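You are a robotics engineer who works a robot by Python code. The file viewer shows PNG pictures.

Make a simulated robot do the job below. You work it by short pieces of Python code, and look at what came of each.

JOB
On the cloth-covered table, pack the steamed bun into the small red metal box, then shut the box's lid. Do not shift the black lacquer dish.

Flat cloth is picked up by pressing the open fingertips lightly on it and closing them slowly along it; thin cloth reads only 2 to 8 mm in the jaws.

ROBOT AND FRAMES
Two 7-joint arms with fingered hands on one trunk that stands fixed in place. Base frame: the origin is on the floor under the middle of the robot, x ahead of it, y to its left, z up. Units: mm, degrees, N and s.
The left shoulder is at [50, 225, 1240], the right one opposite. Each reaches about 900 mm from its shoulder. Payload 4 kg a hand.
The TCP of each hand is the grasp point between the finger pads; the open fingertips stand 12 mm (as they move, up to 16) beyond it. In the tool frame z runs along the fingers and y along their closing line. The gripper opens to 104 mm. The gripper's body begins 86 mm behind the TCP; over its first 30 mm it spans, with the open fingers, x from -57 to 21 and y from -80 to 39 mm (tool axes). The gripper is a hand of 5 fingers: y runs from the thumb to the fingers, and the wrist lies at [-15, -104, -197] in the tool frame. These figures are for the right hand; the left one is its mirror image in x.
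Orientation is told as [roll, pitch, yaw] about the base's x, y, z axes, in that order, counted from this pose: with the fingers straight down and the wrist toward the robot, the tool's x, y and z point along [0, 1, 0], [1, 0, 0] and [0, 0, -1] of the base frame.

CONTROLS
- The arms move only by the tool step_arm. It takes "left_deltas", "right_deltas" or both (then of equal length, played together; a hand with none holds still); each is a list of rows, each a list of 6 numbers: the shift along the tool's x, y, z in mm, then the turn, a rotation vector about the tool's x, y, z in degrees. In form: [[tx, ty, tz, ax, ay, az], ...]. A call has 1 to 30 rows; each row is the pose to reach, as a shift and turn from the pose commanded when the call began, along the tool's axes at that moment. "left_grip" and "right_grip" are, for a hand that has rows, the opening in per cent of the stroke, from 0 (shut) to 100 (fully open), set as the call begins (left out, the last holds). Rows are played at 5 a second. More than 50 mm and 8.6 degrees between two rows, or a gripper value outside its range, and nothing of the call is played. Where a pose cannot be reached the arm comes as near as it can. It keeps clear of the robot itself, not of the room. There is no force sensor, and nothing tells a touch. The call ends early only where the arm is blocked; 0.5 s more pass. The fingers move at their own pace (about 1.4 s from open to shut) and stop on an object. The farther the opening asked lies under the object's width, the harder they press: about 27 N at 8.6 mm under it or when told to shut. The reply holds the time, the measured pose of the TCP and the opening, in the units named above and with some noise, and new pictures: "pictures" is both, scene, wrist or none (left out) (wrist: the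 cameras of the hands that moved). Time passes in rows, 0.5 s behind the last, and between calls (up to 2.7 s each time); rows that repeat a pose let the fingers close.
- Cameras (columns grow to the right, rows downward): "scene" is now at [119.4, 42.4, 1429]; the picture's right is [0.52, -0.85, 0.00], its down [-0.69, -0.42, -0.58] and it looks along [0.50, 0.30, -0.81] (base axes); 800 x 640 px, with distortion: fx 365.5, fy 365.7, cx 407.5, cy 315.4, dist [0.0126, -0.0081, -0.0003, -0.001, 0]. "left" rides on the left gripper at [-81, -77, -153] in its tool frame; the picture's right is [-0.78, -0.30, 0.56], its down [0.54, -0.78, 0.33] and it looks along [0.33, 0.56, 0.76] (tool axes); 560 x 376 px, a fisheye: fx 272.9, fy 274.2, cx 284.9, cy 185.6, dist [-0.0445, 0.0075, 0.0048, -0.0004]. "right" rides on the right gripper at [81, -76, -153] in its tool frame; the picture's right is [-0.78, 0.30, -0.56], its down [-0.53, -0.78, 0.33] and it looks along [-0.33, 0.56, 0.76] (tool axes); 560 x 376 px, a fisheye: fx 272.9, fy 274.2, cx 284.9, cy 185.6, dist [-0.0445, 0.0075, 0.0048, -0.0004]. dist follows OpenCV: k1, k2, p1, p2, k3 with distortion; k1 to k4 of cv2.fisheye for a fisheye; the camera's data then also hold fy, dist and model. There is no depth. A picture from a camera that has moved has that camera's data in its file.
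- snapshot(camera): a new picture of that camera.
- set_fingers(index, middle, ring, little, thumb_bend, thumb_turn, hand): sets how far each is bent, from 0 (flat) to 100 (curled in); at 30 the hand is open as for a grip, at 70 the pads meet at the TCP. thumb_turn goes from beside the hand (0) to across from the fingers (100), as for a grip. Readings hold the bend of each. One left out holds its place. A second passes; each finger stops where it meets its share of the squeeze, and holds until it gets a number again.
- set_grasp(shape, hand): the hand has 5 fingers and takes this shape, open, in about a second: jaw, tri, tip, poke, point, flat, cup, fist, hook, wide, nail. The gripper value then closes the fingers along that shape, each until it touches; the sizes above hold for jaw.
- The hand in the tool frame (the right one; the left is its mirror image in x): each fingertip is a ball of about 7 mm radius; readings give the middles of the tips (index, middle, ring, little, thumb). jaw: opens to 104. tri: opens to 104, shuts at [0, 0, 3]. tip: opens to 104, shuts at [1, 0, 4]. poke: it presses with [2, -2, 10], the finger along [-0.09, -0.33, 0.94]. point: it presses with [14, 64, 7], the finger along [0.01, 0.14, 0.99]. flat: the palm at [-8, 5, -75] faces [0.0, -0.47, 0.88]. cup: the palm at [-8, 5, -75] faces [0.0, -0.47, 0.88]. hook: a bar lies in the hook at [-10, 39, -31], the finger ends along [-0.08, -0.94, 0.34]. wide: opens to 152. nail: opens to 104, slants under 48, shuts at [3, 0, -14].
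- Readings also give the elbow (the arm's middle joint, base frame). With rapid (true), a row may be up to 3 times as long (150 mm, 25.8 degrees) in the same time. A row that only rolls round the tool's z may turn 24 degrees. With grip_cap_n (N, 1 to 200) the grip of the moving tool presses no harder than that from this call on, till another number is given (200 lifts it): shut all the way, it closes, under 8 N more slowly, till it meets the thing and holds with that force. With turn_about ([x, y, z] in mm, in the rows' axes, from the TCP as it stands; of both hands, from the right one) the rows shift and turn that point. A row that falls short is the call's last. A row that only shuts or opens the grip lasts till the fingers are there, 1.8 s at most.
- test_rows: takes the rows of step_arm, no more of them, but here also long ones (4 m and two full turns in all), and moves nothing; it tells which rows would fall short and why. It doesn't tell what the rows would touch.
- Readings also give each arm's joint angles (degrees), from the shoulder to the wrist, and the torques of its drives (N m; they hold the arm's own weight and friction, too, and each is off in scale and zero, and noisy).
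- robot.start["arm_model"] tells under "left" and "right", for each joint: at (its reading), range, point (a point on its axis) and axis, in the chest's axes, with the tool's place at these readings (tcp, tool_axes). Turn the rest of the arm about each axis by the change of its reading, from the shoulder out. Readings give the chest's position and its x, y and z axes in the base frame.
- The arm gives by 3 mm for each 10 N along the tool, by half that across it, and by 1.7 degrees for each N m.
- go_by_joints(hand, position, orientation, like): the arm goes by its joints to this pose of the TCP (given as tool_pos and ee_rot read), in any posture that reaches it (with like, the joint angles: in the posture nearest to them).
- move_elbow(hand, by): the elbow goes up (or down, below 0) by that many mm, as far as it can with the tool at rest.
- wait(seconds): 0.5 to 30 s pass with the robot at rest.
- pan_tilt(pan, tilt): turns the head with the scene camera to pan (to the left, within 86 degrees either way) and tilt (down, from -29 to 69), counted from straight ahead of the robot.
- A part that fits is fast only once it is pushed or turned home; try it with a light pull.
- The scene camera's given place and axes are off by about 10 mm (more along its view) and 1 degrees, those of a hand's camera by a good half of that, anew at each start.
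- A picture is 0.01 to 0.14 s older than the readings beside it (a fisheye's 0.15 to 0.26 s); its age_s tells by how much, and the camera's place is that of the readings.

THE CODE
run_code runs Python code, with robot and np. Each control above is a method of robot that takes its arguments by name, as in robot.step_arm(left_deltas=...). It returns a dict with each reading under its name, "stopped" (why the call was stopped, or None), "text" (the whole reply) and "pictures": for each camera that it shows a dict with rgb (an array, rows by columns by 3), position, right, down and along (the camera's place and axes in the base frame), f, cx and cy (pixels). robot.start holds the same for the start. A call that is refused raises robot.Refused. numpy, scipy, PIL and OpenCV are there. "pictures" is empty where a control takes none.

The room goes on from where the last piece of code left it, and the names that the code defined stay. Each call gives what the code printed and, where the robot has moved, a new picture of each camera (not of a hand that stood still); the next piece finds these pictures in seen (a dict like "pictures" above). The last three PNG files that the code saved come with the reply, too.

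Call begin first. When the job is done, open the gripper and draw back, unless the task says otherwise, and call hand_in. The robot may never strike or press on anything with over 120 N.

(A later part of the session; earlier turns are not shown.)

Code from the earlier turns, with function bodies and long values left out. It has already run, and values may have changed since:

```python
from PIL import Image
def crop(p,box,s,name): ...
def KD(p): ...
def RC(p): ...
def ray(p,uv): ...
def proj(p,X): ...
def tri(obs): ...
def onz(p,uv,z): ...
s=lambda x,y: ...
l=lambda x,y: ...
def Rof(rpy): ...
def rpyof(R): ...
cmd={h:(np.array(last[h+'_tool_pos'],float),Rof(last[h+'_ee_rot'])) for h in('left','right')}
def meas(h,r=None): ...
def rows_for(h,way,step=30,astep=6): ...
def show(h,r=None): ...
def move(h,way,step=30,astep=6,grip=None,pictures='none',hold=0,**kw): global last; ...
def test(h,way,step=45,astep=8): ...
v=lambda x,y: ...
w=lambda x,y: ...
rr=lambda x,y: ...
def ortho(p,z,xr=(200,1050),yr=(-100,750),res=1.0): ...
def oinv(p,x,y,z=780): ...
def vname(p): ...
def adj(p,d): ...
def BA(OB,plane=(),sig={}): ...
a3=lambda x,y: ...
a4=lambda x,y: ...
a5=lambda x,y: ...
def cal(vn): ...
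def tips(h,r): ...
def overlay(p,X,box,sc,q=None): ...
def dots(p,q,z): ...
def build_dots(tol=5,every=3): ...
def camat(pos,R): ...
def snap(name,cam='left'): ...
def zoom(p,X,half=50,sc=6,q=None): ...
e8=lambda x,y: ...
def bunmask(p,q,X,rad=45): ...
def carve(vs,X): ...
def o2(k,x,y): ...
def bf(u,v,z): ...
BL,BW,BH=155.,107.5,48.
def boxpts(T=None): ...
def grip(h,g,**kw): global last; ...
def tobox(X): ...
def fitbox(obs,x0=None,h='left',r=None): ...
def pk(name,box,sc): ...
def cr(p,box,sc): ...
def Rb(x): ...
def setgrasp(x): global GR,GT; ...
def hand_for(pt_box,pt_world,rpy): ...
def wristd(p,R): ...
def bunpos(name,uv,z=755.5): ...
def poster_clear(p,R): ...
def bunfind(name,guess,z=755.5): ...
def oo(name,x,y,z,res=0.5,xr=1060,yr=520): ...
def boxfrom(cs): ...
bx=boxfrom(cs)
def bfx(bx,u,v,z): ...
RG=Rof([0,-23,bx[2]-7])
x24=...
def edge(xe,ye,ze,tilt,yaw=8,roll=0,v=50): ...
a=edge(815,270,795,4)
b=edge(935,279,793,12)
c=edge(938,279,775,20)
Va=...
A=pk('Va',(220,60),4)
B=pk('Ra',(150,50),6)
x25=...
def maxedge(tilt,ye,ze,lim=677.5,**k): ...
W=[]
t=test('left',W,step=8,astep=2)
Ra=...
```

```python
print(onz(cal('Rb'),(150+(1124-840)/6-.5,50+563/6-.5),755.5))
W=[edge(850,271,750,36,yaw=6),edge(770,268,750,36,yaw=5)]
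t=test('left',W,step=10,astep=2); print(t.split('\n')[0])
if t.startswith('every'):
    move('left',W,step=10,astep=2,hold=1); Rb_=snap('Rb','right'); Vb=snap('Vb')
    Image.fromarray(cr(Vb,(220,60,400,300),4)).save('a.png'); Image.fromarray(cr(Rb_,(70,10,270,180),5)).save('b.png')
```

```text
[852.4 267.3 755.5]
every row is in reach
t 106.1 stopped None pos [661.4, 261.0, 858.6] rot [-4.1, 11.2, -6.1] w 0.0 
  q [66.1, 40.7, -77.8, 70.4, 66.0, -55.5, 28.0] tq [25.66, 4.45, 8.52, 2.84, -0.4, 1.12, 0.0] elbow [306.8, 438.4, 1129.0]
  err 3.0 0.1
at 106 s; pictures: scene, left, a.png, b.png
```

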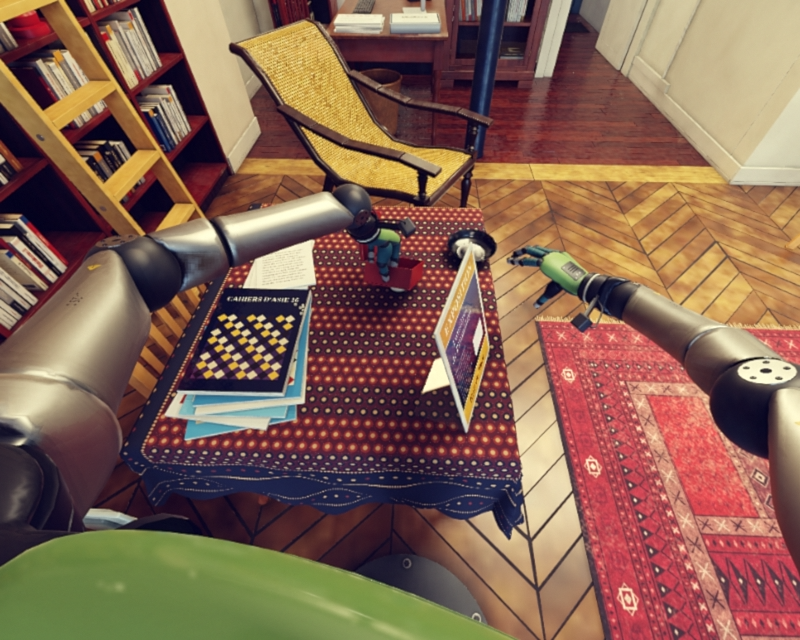

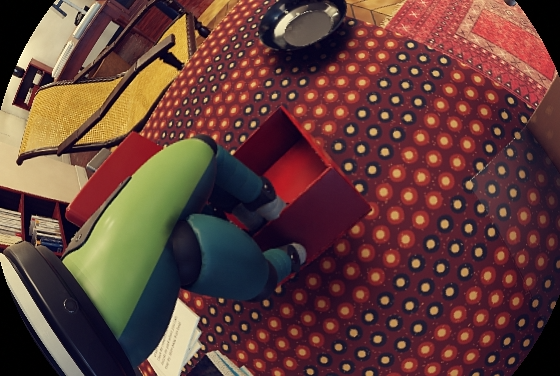

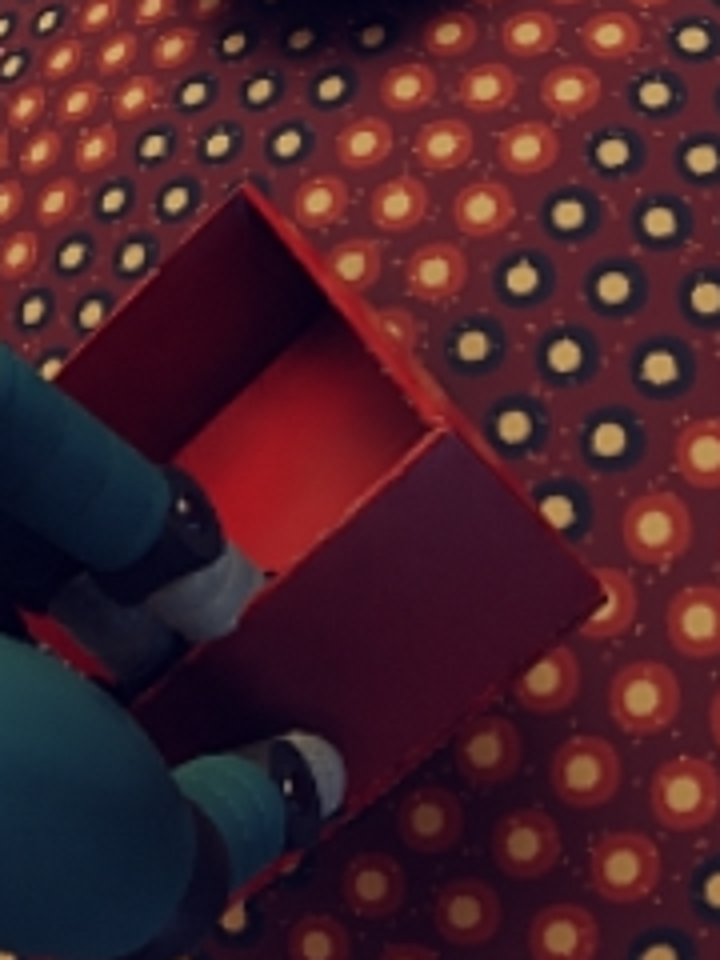

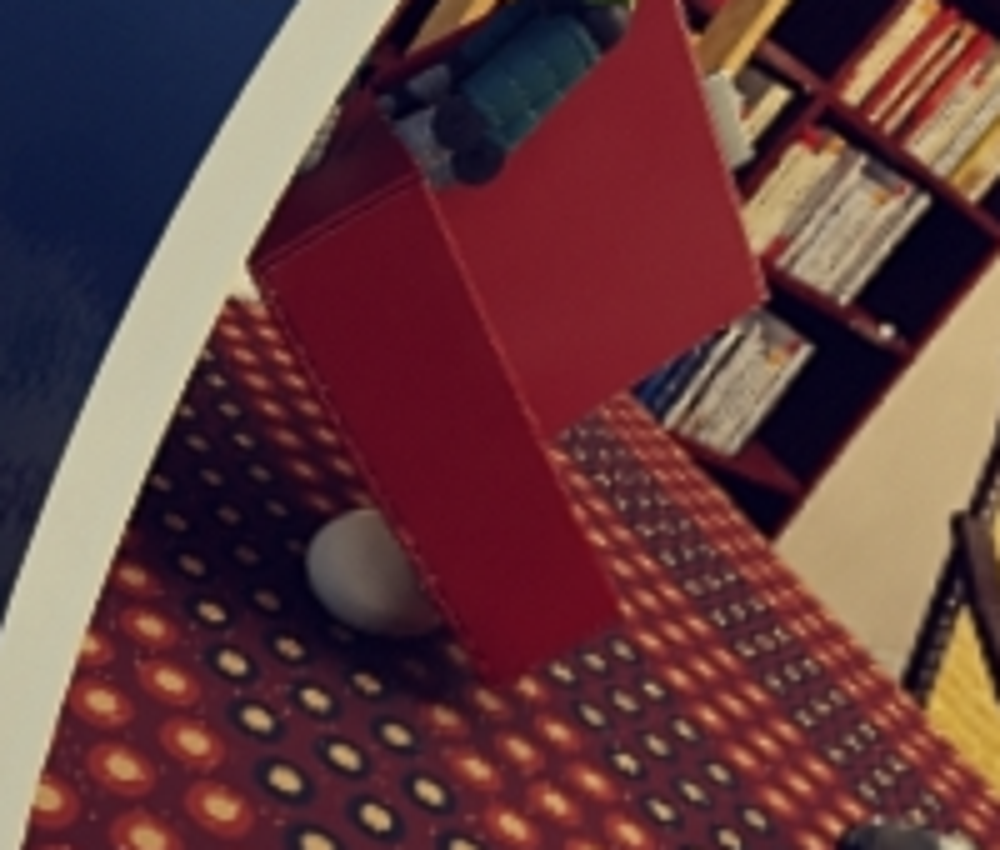

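```python
print(onz(cal('Rb'),(70+382/5-.5,10+572/5-.5),755.5))
W=[edge(660,262,750,36,yaw=4)]
t=test('left',W,step=10,astep=2); print(t.split('\n')[0])
if t.startswith('every'):
    move('left',W,step=11,astep=2,hold=1); Sa=snap('Sa','scene'); Vb=snap('Vb')
    Image.fromarray(cr(Sa,(300,200,480,380),5)).save('a.png')
print(test('left',[edge(545,256,750,35,yaw=4)],step=10))
```

```text
[747.6 265.6 755.5]
every row is in reach
t 108.5 stopped None pos [549.2, 258.2, 859.4] rot [-4.1, 11.0, -6.9] w 0.0 
  q [60.8, 55.5, -79.0, 98.4, 57.1, -56.9, 43.4] tq [20.15, 6.28, 9.57, 2.99, -0.64, 0.91, -0.02] elbow [238.2, 503.5, 1138.9]
  err 1.0 0.2
every row is in reach
left fingertips at the last pose, as now bent (base frame): [[437.0, 245.0, 852.0], [437.0, 262.0, 852.0], [437.0, 280.0, 854.0], [443.0, 296.0, 866.0], [424.0, 254.0, 856.0]]
at 109 s; pictures: scene, left, a.png
```

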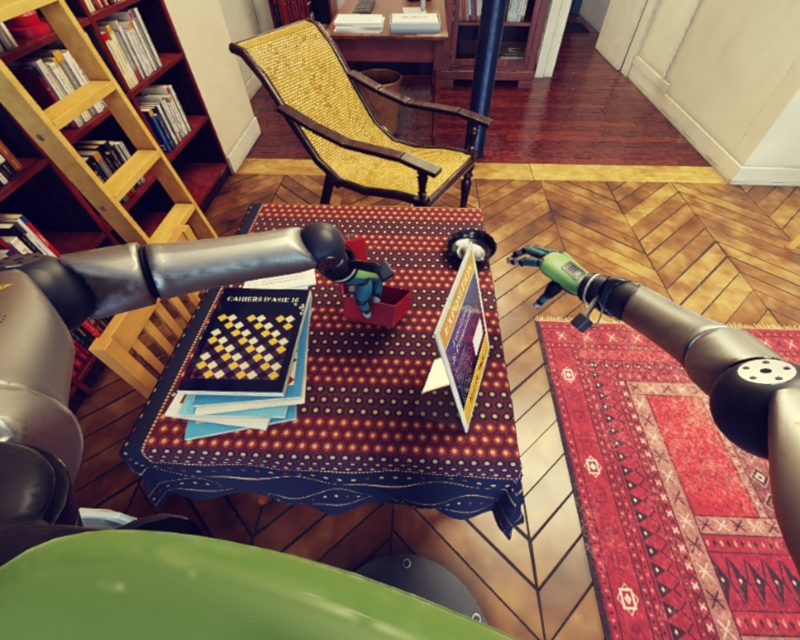

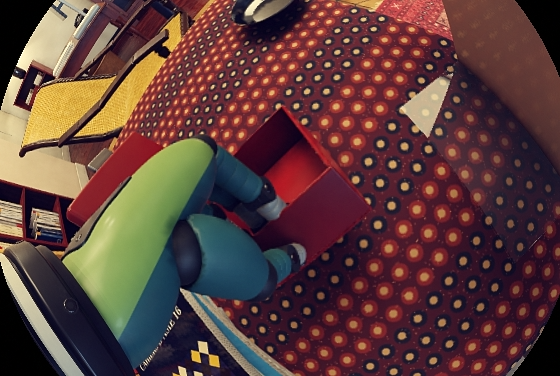

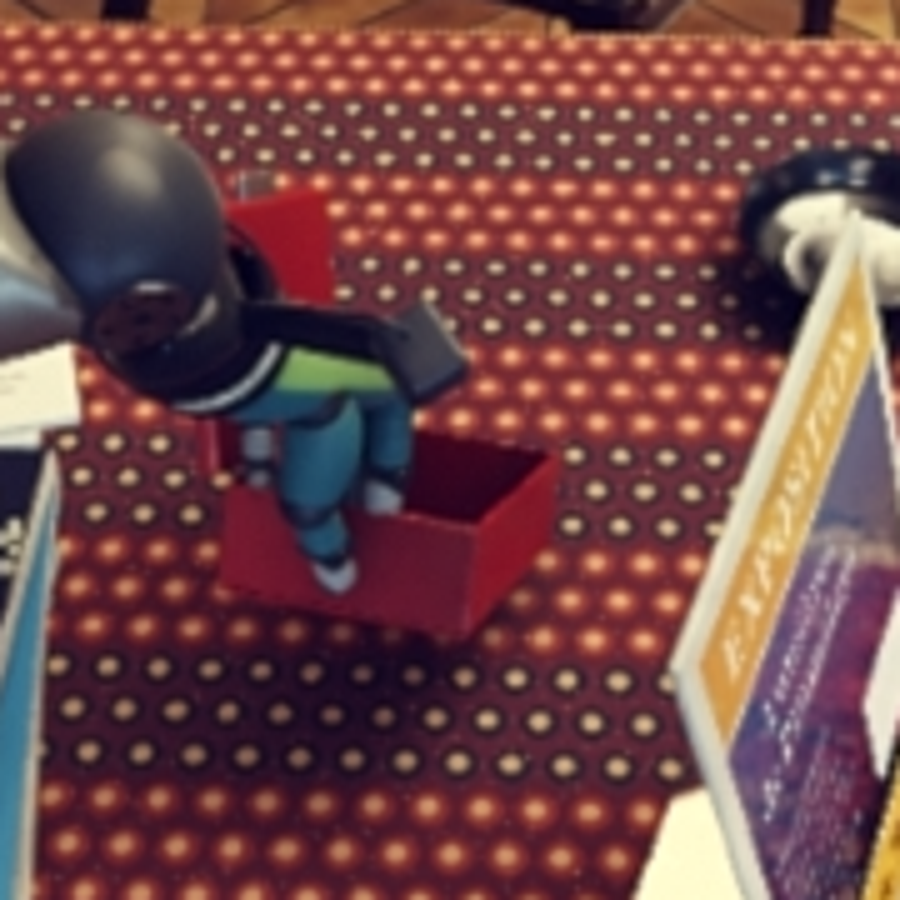

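```python
move('left',[edge(545,254,750,35,yaw=4)],step=11,astep=2,hold=1)
W=[edge(560,254,765,35,yaw=4),edge(600,256,800,22,yaw=5),hand_for([0,0,0],[600,205,800],[0,2,10]),hand_for([0,0,0],[652.8,199,760],[0,0,17.1])]
for k in W: print(k[0],rpyof(k[1]),poster_clear(*k))
t=test('left',W,step=20,astep=3); print(t.split('\n')[0])
if t.startswith('every'):
    move('left',W[:2],step=12,astep=3); move('left',W[2:],step=15,astep=3,hold=1); Ra=snap('Ra','right'); Va=snap('Va')
    Image.fromarray(cr(Va,(220,60,400,300),4)).save('a.png'); Image.fromarray(cr(Ra,(70,10,270,180),5)).save('b.png')
```

```text
t 111.5 stopped None pos [431.9, 250.6, 857.9] rot [-3.9, 10.5, -7.3] w 0.0 
  q [53.9, 67.4, -80.7, 121.5, 44.7, -58.0, 58.2] tq [14.41, 6.79, 8.42, 3.8, -0.76, 0.6, -0.05] elbow [174.2, 542.1, 1152.9]
  err 1.3 0.4
[446.9 250.5 871.6] [-3.9 10.1 -7.1] (array([ 390.4,  185.1, 1041.3]), np.float64(92.3496979169747))
[466.  248.7 878.4] [-1.4 -2.6 -5.9] (array([ 374.2,  179.1, 1030.1]), np.float64(89.54264197579063))
[592.6 258.9 822.4] [  2.6 -22.3  -1.8] (array([461.9, 173.6, 931.6]), np.float64(111.90951115566776))
[638.  251.3 782.4] [  3.1 -24.2   5.1] (array([515.3, 149.5, 886.6]), np.float64(100.4800236495367))
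every row is in reach
t 114.1 stopped None pos [466.5, 248.7, 877.1] rot [-1.4, -2.7, -6.0] w 0.0 
  q [50.7, 67.8, -78.3, 124.2, 27.3, -55.5, 67.4] tq [14.19, 8.65, 8.61, 4.35, -1.45, 0.53, -0.01] elbow [169.6, 541.8, 1149.0]
  err 1.4 0.1
t 117.7 stopped None pos [638.8, 251.4, 782.2] rot [2.7, -24.2, 5.2] w 0.0 
  q [42.0, 42.5, -74.8, 86.6, -13.0, -48.7, 89.3] tq [20.82, 7.17, 8.85, 5.34, -2.1, -0.27, -0.04] elbow [234.8, 446.8, 1040.8]
  err 0.8 0.4
at 118 s; pictures: scene, left, a.png, b.png
```

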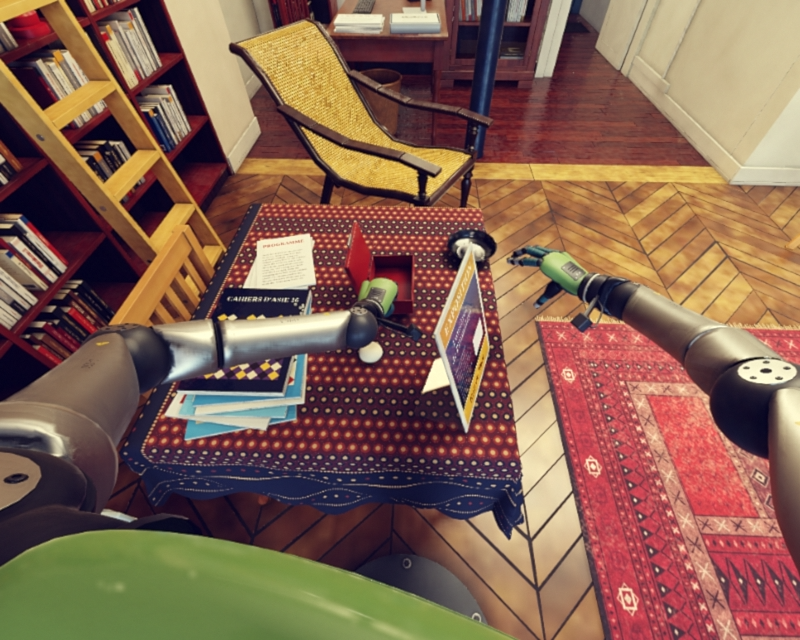

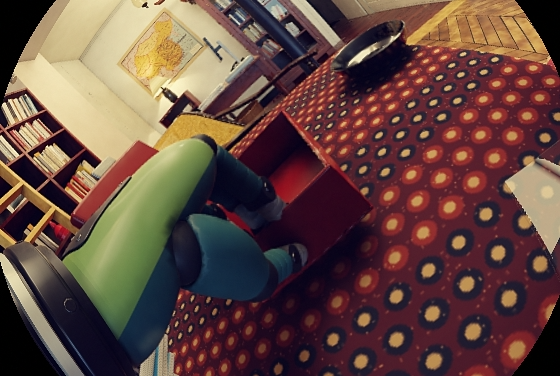

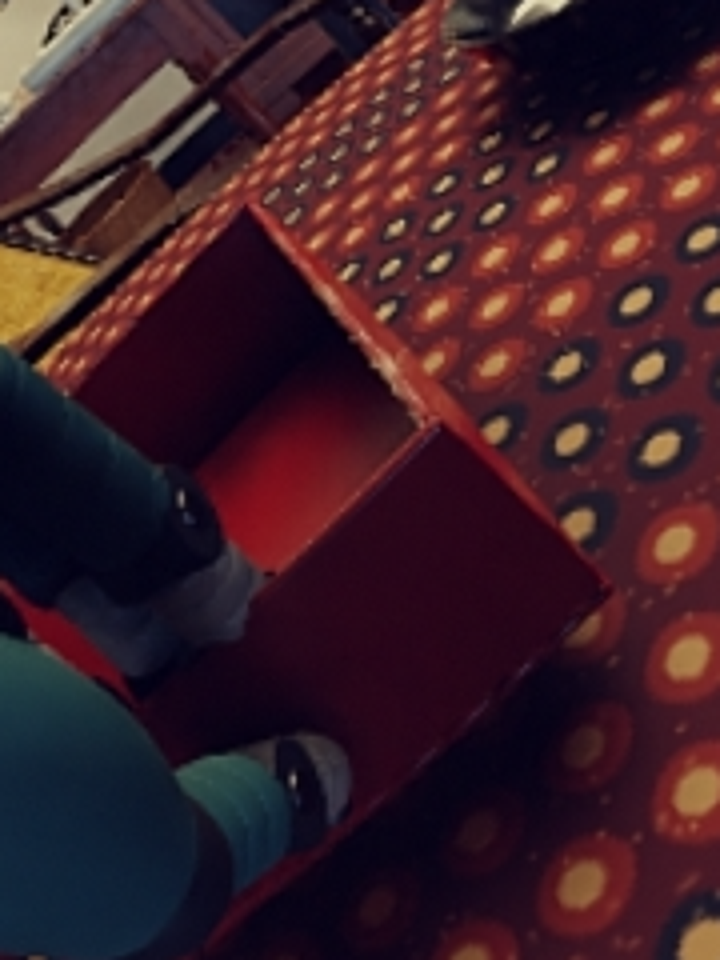

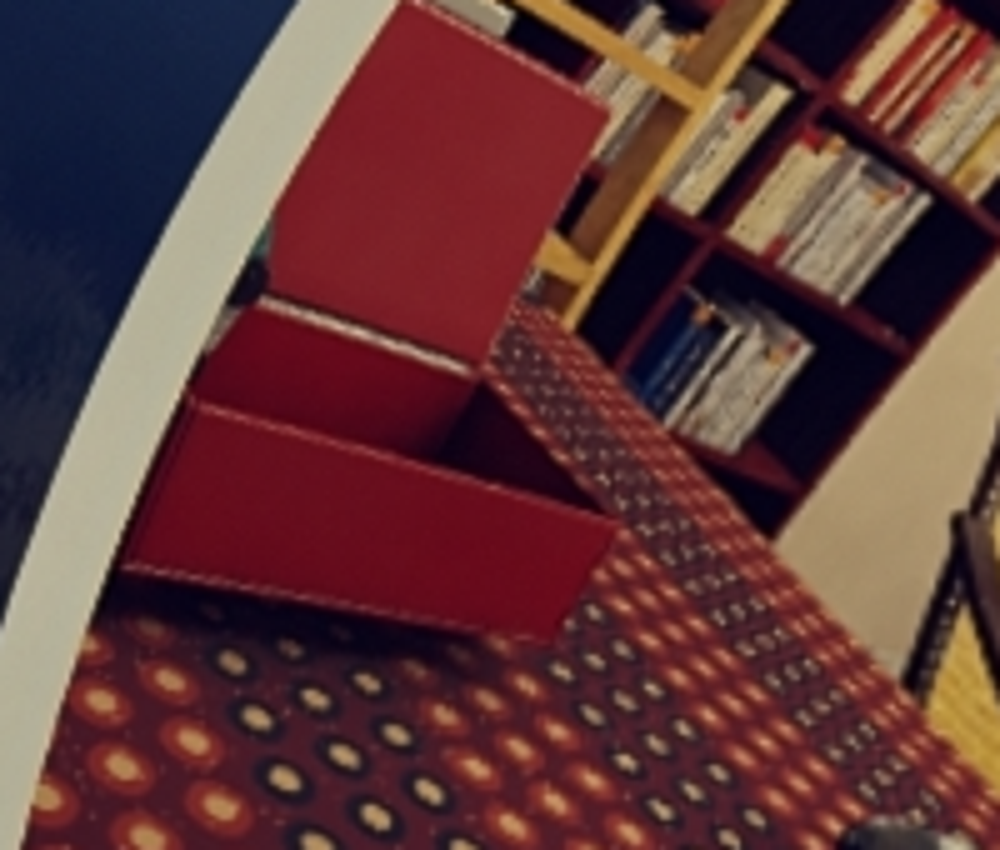

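```python
A=pk('Va',(220,60),4);B=pk('Ra',(70,10),5)
x26=fitbox([A('NR',440,418),A('NRb',614,590),A('FR',251,203),B('FR',622,522),B('FRb',552,640),B('FL',477,375),B('lidF',612,112),B('NR',193,400),B('NRb',122,567)])
setgrasp(x26)
k=hand_for([0,0,0],[652.8,199,739.5],[0,0,17.1]); print(k[0],rpyof(k[1]))
move('left',[k],step=4,astep=1,hold=2)
grip('left',10); grip('left',28)
p,R=cmd['left']
move('left',[(p+[-1,0,55],R),([590,255,850],Rof([0,-18,3]))],step=14,astep=3)
move('left',[([520,262,880],Rof([0,0,5]))],step=20,astep=4,grip=85,hold=2)
Ra=snap('Ra','right'); Va=snap('Va'); Sa=snap('Sa','scene')
crop(Va,(0,0,560,376),2,'a.png'); overlay(Ra,boxpts(),(70,10,270,180),5,cal('Ra')).save('b.png')
```

```text
box [655.5 198.  759.   -2.5  -0.5  17.5] res 2.0
   NRb [655.5 198.  759. ]
   FRb [803.4 244.5 760.4]
   FLb [771.2 346.9 755.6]
   NLb [623.3 300.4 754.2]
  TCP in box [ 0.3 54.9 25.7] hand rpy in box [  5.3 -23.1 -13.3]
[636.9 251.6 765.2] [  5.3 -23.1   3.8]
t 119.1 stopped None pos [637.6, 252.2, 764.6] rot [5.3, -23.4, 3.8] w 0.0 
  q [41.6, 40.9, -75.4, 83.9, -13.7, -48.6, 88.0] tq [21.62, 6.55, 8.39, 4.89, -1.82, -0.36, -0.11] elbow [236.6, 438.9, 1035.3]
  err 1.1 0.3
t 120.4 stopped None pos [638.1, 252.5, 764.6] rot [5.3, -23.4, 3.8] w 10.6 
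  q [41.7, 40.9, -75.4, 83.9, -13.6, -48.7, 87.9] tq [15.69, 5.52, 5.98, 3.06, -0.72, -0.17, 0.07] elbow [236.6, 438.9, 1035.3]
  bend [65.0, 67.0, 66.0, 66.0, 66.0, 100.0] [[-5.3, 13.4, 4.2], [11.1, 11.5, 4.1], [28.1, 12.7, 0.4], [43.9, 14.3, -11.7], [-0.2, -12.7, 3.3]]
t 121.2 stopped None pos [638.0, 252.4, 764.5] rot [5.3, -23.4, 3.8] w 28.1 
  q [41.7, 40.9, -75.4, 83.9, -13.6, -48.7, 87.9] tq [16.1, 6.13, 6.5, 3.37, -0.7, -0.07, 0.02] elbow [236.6, 438.9, 1035.3]
  bend [59.0, 59.0, 59.0, 59.0, 59.0, 100.0] [[-6.2, 21.9, 4.6], [11.1, 21.5, 4.9], [27.9, 21.7, 0.0], [42.7, 24.6, -11.9], [-0.2, -22.0, 3.3]]
t 123.3 stopped None pos [591.0, 255.2, 850.6] rot [0.0, -18.1, 2.8] w 28.4 
  q [46.0, 54.0, -74.1, 104.6, 4.2, -52.6, 79.6] tq [14.73, 7.16, 6.65, 2.92, -0.59, 0.08, -0.03] elbow [213.7, 496.1, 1090.5]
  err 1.2 0.2
t 124.7 stopped None pos [521.2, 262.1, 880.1] rot [0.1, -0.2, 4.9] w 87.7 
  q [53.7, 60.1, -75.1, 114.5, 32.3, -65.2, 68.7] tq [14.3, 7.26, 7.15, 2.83, -0.45, 0.2, -0.06] elbow [205.5, 521.4, 1130.3]
  err 1.2 0.2
at 125 s; pictures: scene, left, a.png, b.png
```

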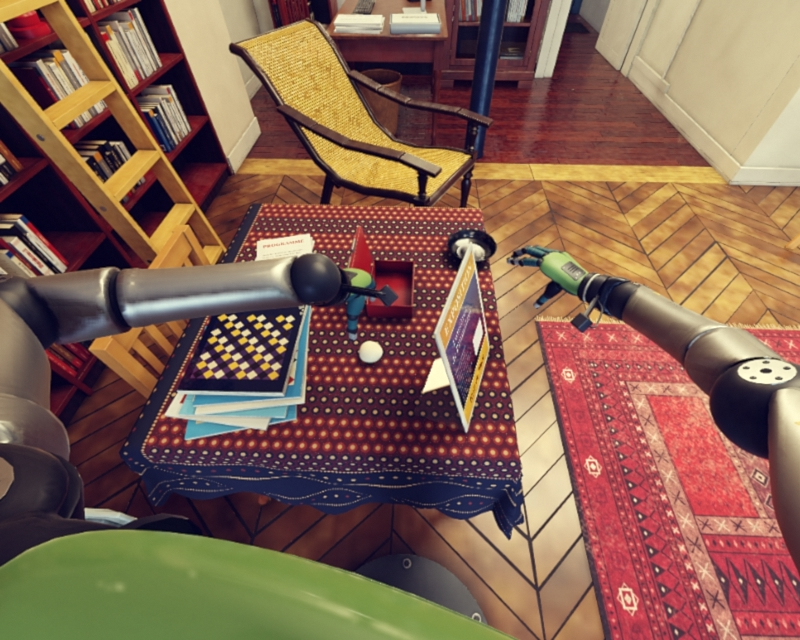

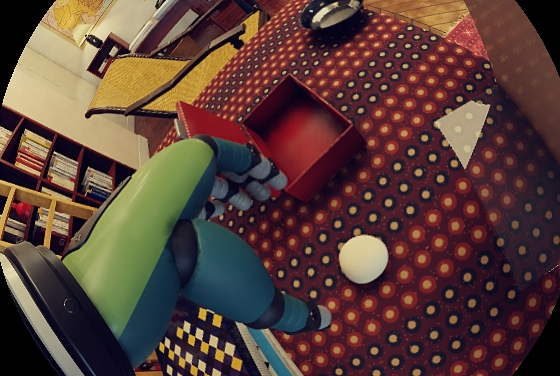

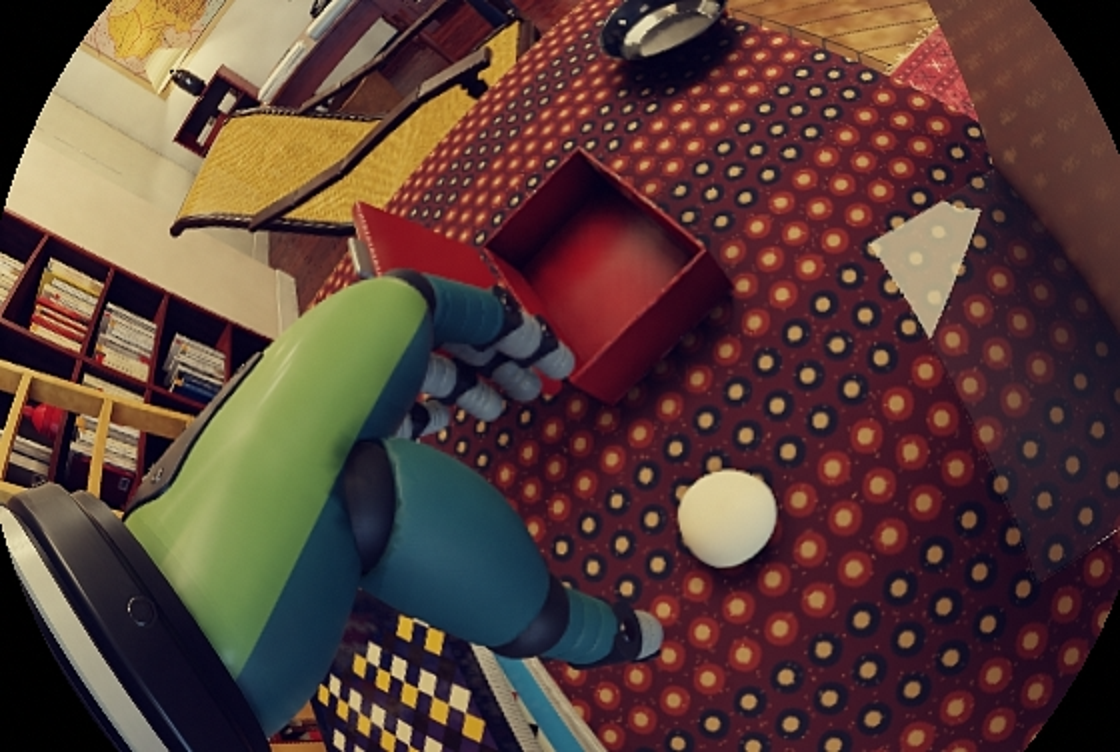

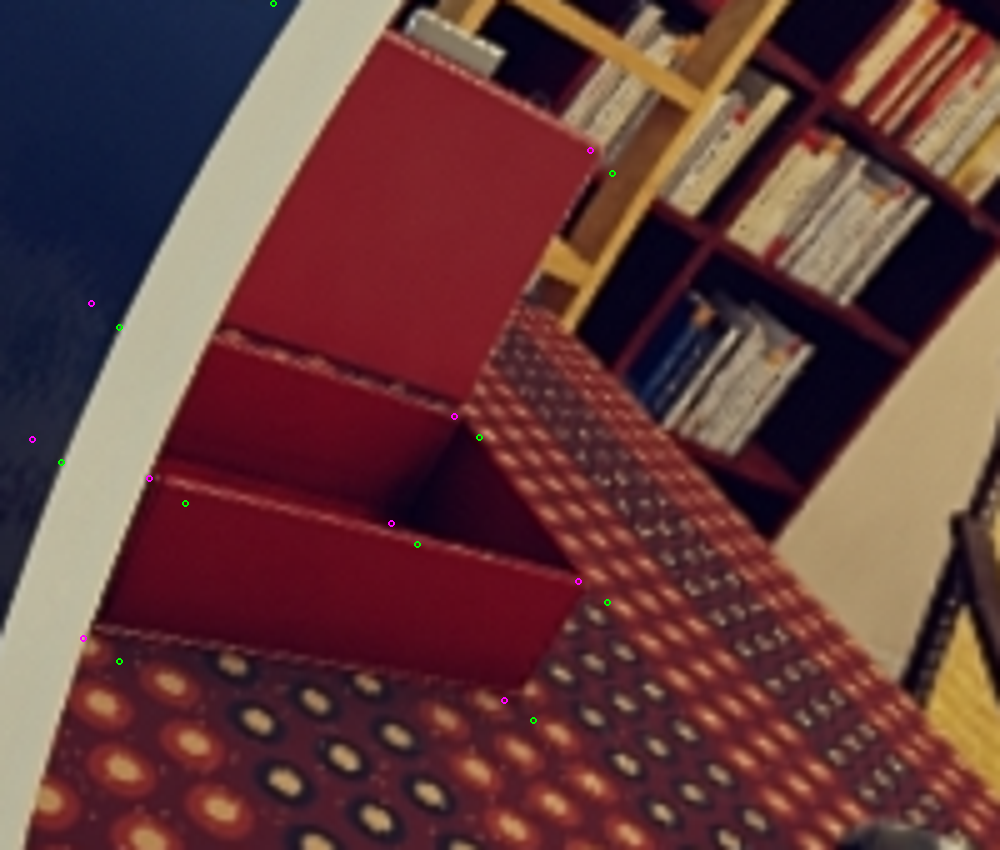

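```python
g=onz(cal('Va'),(728/2-.5,518/2-.5),755.5)
o1=bunfind('Va',g); o2_=bunfind('Sa',g); print(onz(*o1,755.5),onz(*o2_,755.5),tri([o1,o2_]))
B0=onz(*o1,755.5)
last=robot.set_grasp(shape='tri',hand='left'); print(last['left_fingertips'],last['left_bend'],last['left_gripper_width'])
grip('left',80)
Image.fromarray(ortho(cal('Va'),755.5,xr=(440,640),yr=(160,360),res=0.25)).save('a.png')
```

```text
[521.2 253.4 755.5] [520.9 253.4 755.5] (array([521.4, 253.7, 754.5]), array([0., 0.]))
[[-7.7, 53.8, 4.0], [8.9, 58.4, 4.1], [24.5, -7.2, -52.7], [36.2, -9.8, -57.8], [0.5, -59.0, 1.5]] [32.0, 30.0, 93.0, 94.0, 30.0, 97.0] 102.8
t 126.9 stopped None pos [521.6, 262.1, 880.1] rot [0.1, -0.2, 4.9] w 88.7 
  q [53.8, 60.1, -75.0, 114.5, 32.3, -65.1, 68.7] tq [13.67, 6.56, 7.04, 2.97, -0.52, 0.22, 0.01] elbow [205.5, 521.4, 1130.3]
  bend [35.0, 38.0, 95.0, 96.0, 37.0, 99.0] [[-7.5, 48.3, 5.9], [9.2, 48.3, 4.5], [24.8, -6.8, -55.1], [35.4, -7.9, -61.8], [0.5, -48.7, 2.8]]
at 127 s; pictures: scene, a.png
```

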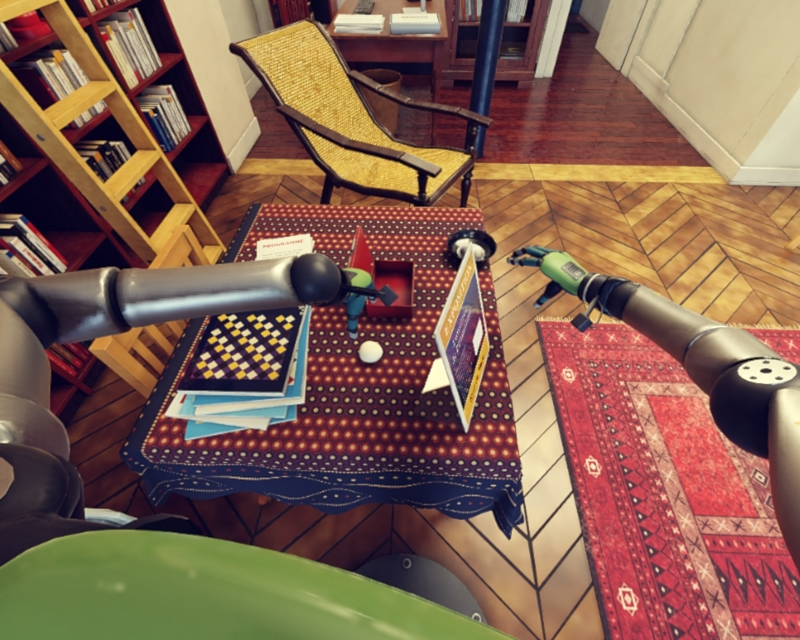

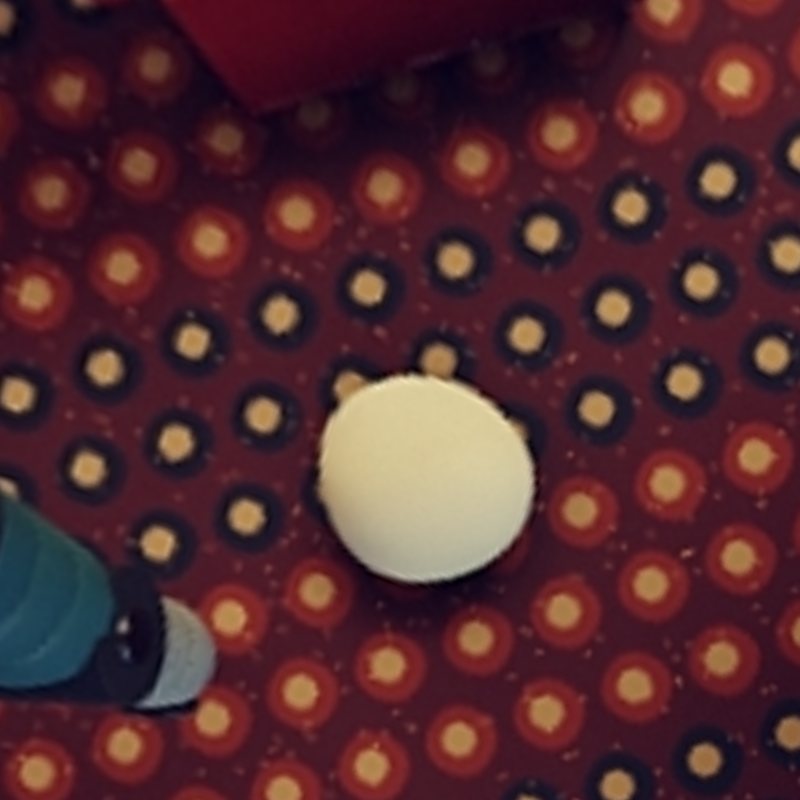

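```python
RB=Rof([0,0,3])
move('left',[([521,253.5,800],RB)],step=20,hold=1)
move('left',[([521,253.5,755.5],RB)],step=8,hold=2); Va=snap('Va')
r=grip('left',0,grip_cap_n=6)
last=robot.wait(seconds=1.5); show('left'); print(last['left_fingertips'])
Vb=snap('Vb')
Image.fromarray(np.hstack([cr(Va,(200,130,400,360),4),cr(Vb,(200,130,400,360),4)])).save('a.png')
```

```text
t 128.4 stopped None pos [521.5, 253.0, 799.7] rot [0.1, 0.2, 3.2] w 82.6 
  q [47.8, 55.2, -78.8, 106.1, 23.9, -57.2, 71.5] tq [13.53, 7.66, 6.95, 3.6, -0.58, 0.04, 0.07] elbow [212.0, 500.2, 1096.4]
  err 0.8 0.3
t 130.3 stopped None pos [519.3, 254.0, 755.5] rot [0.1, 0.2, 3.2] w 83.2 
  q [43.8, 52.3, -79.1, 100.1, 19.3, -52.8, 73.1] tq [14.6, 7.49, 6.34, 3.58, -0.46, 0.07, -0.03] elbow [211.9, 491.1, 1078.1]
  err 1.8 0.3
t 132.2 stopped None pos [519.4, 254.1, 755.7] rot [0.1, 0.1, 3.2] w 34.5 
  q [43.8, 52.3, -79.1, 100.1, 19.3, -52.9, 73.1] tq [13.65, 7.49, 6.44, 3.35, -0.43, 0.14, 0.05] elbow [211.9, 491.1, 1078.1]
  bend [57.0, 58.0, 95.0, 96.0, 55.0, 100.0] [[-8.1, 24.3, 4.3], [8.9, 21.7, 4.7], [25.2, -7.3, -55.4], [36.9, -8.1, -61.1], [-0.1, -27.6, 3.0]]
t 134.0 stopped None pos [519.4, 254.0, 755.9] rot [0.1, 0.2, 3.2] w 3.0 
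  q [43.8, 52.3, -79.1, 100.1, 19.4, -52.9, 73.1] tq [13.8, 7.66, 6.07, 3.37, -0.39, 0.07, 0.03] elbow [211.9, 491.1, 1078.1]
[[-8.8, 1.8, 4.0], [9.0, 0.8, 4.1], [24.2, -7.4, -59.2], [35.1, -8.2, -65.1], [0.0, -19.1, 2.8]]
at 134 s; pictures: scene, left, a.png
```

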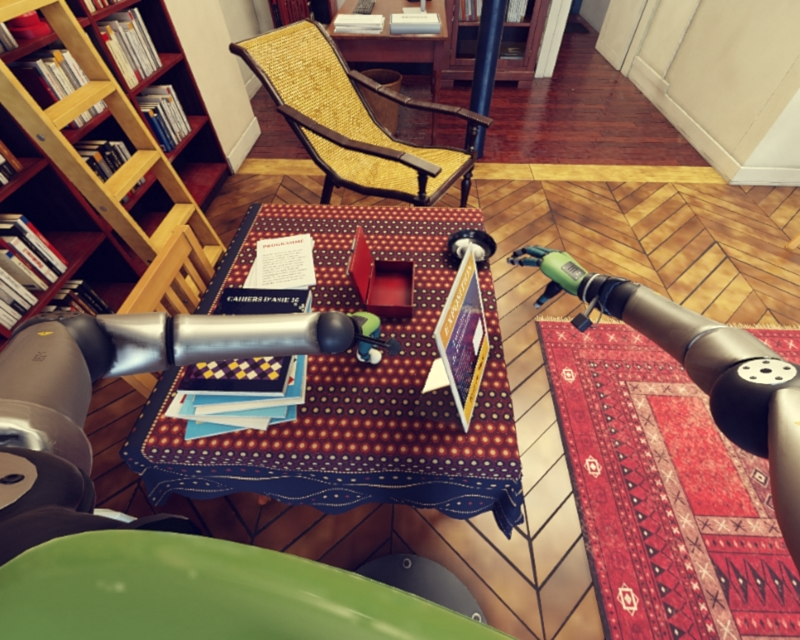

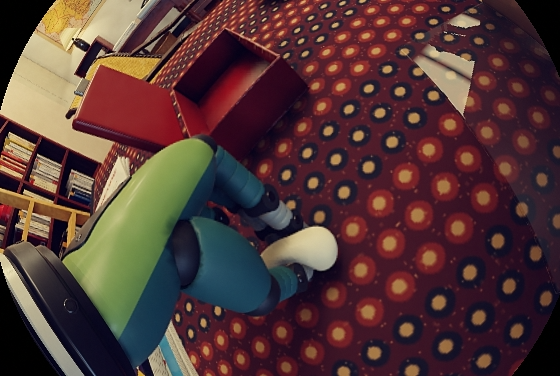

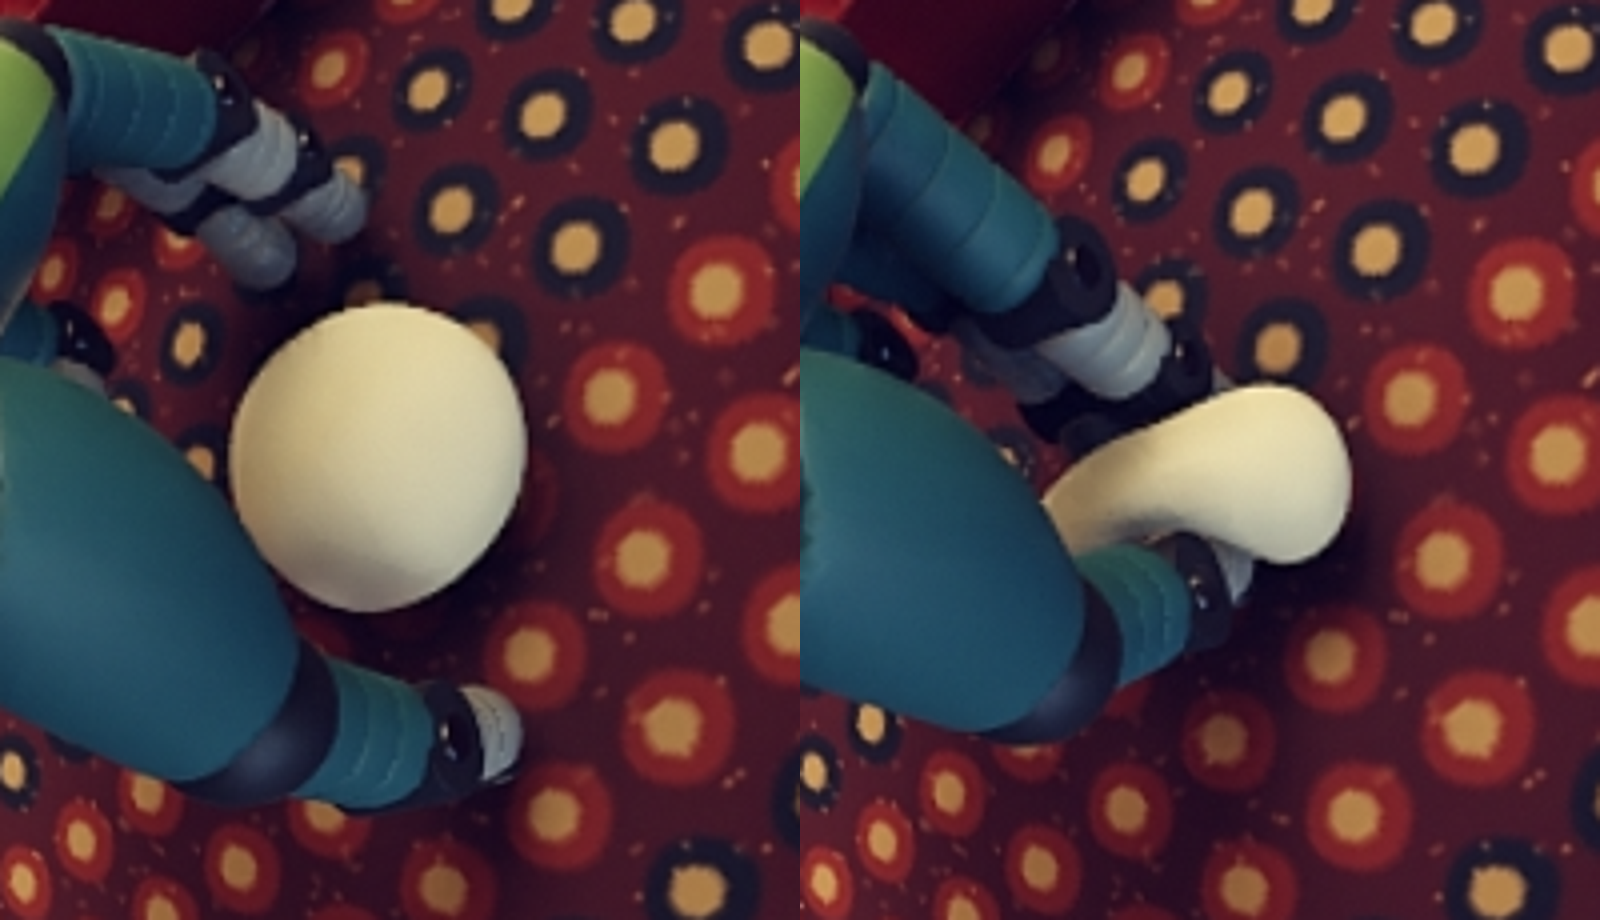

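```python
r=grip('left',62,grip_cap_n=20); Va=snap('Va')
last=robot.wait(seconds=2); show('left'); print(last['left_fingertips']); Vb=snap('Vb')
Image.fromarray(np.hstack([cr(Va,(200,130,400,360),4),cr(Vb,(200,130,400,360),4)])).save('a.png')
```

```text
t 135.1 stopped None pos [519.4, 254.1, 755.6] rot [0.1, 0.2, 3.2] w 65.4 
  q [43.8, 52.3, -79.1, 100.1, 19.3, -52.9, 73.1] tq [14.17, 7.14, 6.47, 3.53, -0.44, 0.06, 0.02] elbow [211.9, 491.1, 1078.1]
  bend [45.0, 45.0, 95.0, 97.0, 44.0, 100.0] [[-9.1, 38.5, 3.6], [9.0, 38.6, 4.5], [25.0, -6.5, -55.3], [36.5, -8.6, -62.5], [0.0, -41.2, 2.1]]
t 137.1 stopped None pos [519.4, 254.0, 755.7] rot [0.1, 0.1, 3.2] w 65.4 
  q [43.8, 52.3, -79.1, 100.1, 19.3, -52.9, 73.1] tq [13.96, 7.66, 6.1, 3.53, -0.45, 0.15, 0.05] elbow [211.9, 491.1, 1078.1]
[[-9.1, 38.5, 3.6], [9.0, 38.6, 4.5], [25.0, -6.5, -55.3], [36.5, -8.6, -62.5], [0.0, -41.2, 2.1]]
at 137 s; pictures: scene, left, a.png
```

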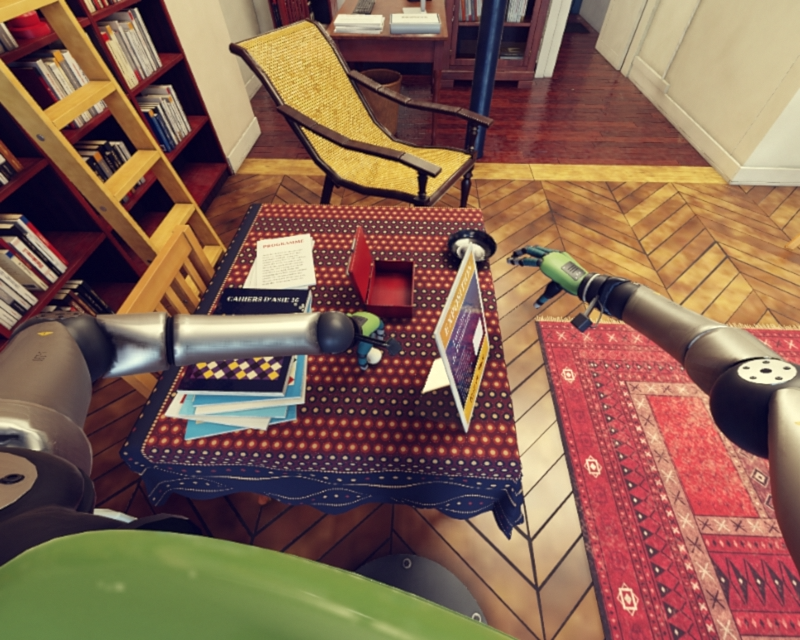

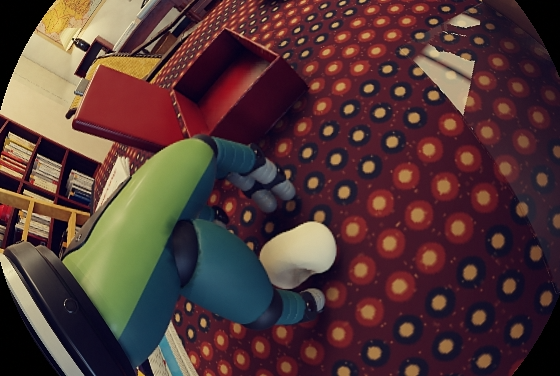

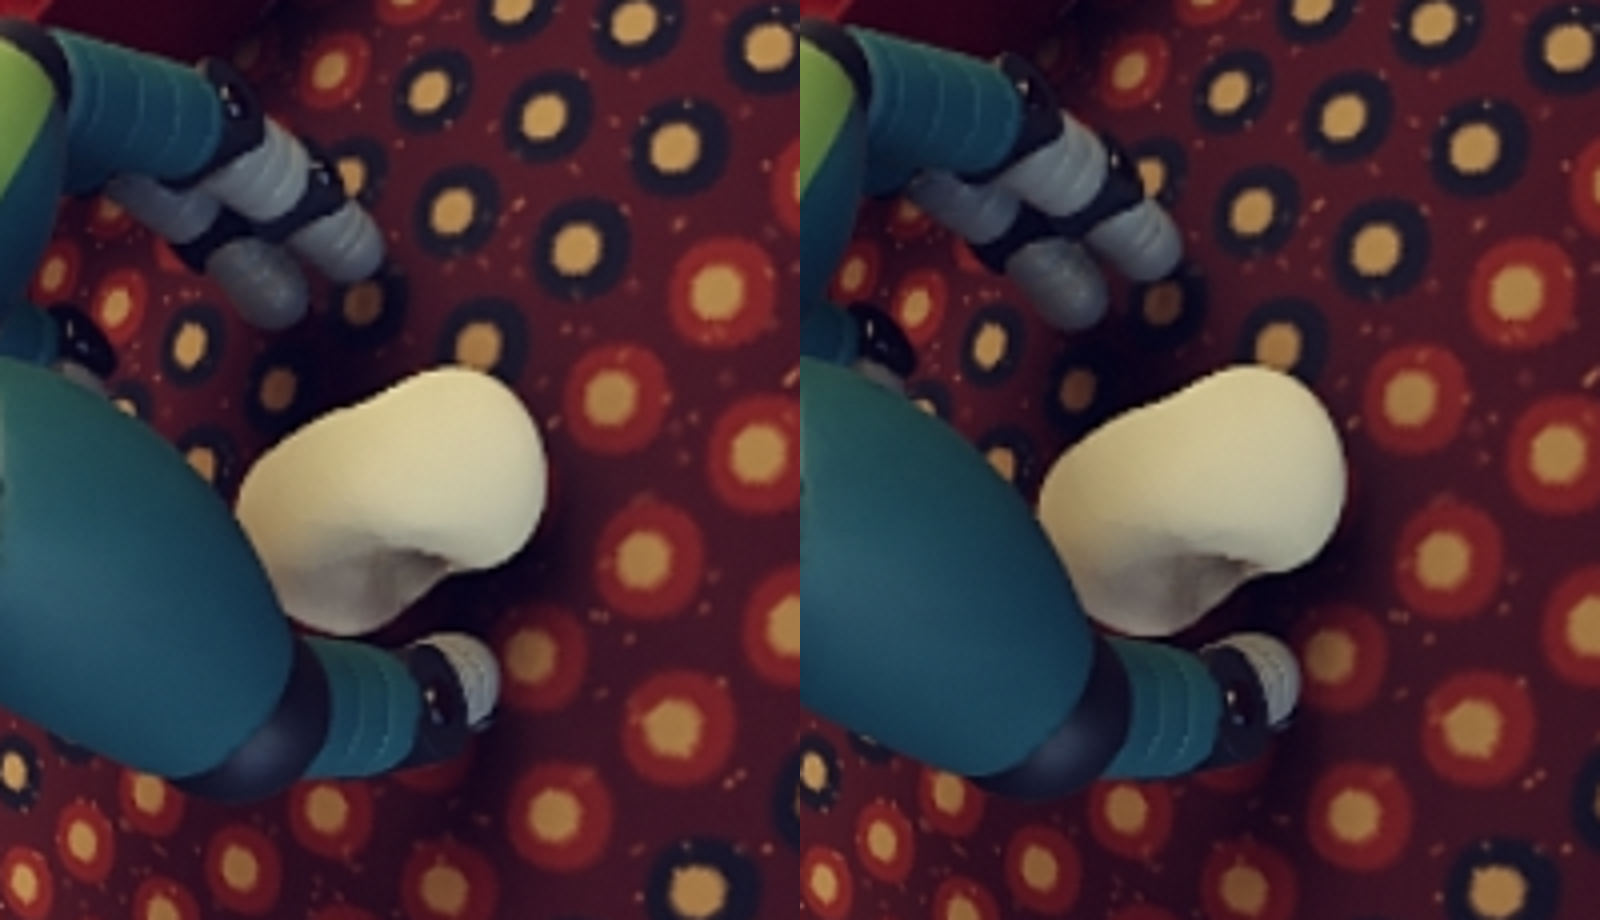

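```python
move('left',[([514,253.5,755.5],RB)],step=4,hold=1)
ims=[]
for g in(40,30,23):
    grip('left',g,grip_cap_n=3); last=robot.wait(seconds=0.5); print(last['left_gripper_width'],last['left_fingertips']); ims.append(cr(snap('Vt'),(220,160,360,330),4))
Image.fromarray(np.hstack(ims)).save('a.png')
```

```text
t 137.8 stopped None pos [514.4, 253.5, 755.6] rot [0.1, 0.1, 3.2] w 65.4 
  q [43.1, 52.9, -79.0, 101.4, 18.5, -53.4, 73.9] tq [13.66, 7.7, 6.59, 3.21, -0.5, 0.07, 0.01] elbow [208.5, 490.4, 1076.3]
  err 0.4 0.2
t 139.3 stopped None pos [514.6, 253.5, 755.7] rot [0.1, 0.1, 3.2] w 42.0 
  q [43.2, 52.9, -79.0, 101.4, 18.5, -53.4, 73.8] tq [13.38, 7.26, 6.37, 3.29, -0.44, 0.1, 0.0] elbow [208.5, 490.4, 1076.3]
  bend [54.0, 54.0, 95.0, 96.0, 54.0, 100.0] [[-9.5, 28.2, 3.8], [9.2, 28.4, 4.4], [24.6, -6.9, -56.1], [35.7, -8.2, -62.5], [-0.8, -29.1, 3.0]]
41.6 [[-9.5, 28.2, 3.8], [9.2, 28.4, 4.4], [24.3, -6.8, -55.3], [35.7, -8.2, -62.5], [-0.8, -29.1, 3.0]]
t 140.7 stopped None pos [514.5, 253.5, 755.7] rot [0.1, 0.1, 3.2] w 31.7 
  q [43.2, 52.9, -79.0, 101.4, 18.5, -53.4, 73.8] tq [13.17, 7.53, 6.16, 3.72, -0.46, 0.12, 0.01] elbow [208.5, 490.4, 1076.3]
  bend [58.0, 58.0, 96.0, 97.0, 58.0, 100.0] [[-8.4, 21.9, 3.5], [8.6, 22.7, 3.9], [24.1, -6.9, -56.6], [35.8, -8.1, -63.4], [0.6, -21.5, 1.8]]
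31.9 [[-9.2, 23.5, 4.1], [8.6, 22.7, 3.9], [25.4, -7.0, -55.2], [36.4, -8.9, -61.8], [0.1, -23.4, 2.7]]
t 142.5 stopped None pos [514.5, 253.5, 755.7] rot [0.1, 0.1, 3.2] w 23.2 
  q [43.2, 52.9, -79.0, 101.4, 18.5, -53.4, 73.8] tq [13.9, 7.23, 6.2, 3.26, -0.48, 0.11, 0.02] elbow [208.5, 490.4, 1076.3]
  bend [61.0, 61.0, 98.0, 99.0, 62.0, 100.0] [[-9.3, 18.6, 4.1], [9.4, 17.8, 4.1], [25.1, -6.3, -59.3], [35.9, -7.8, -66.1], [0.2, -17.1, 1.7]]
21.2 [[-9.3, 18.6, 4.1], [9.4, 17.8, 4.1], [24.6, -7.4, -58.0], [36.4, -8.3, -63.8], [0.1, -17.1, 3.2]]
at 143 s; pictures: scene, left, a.png
```

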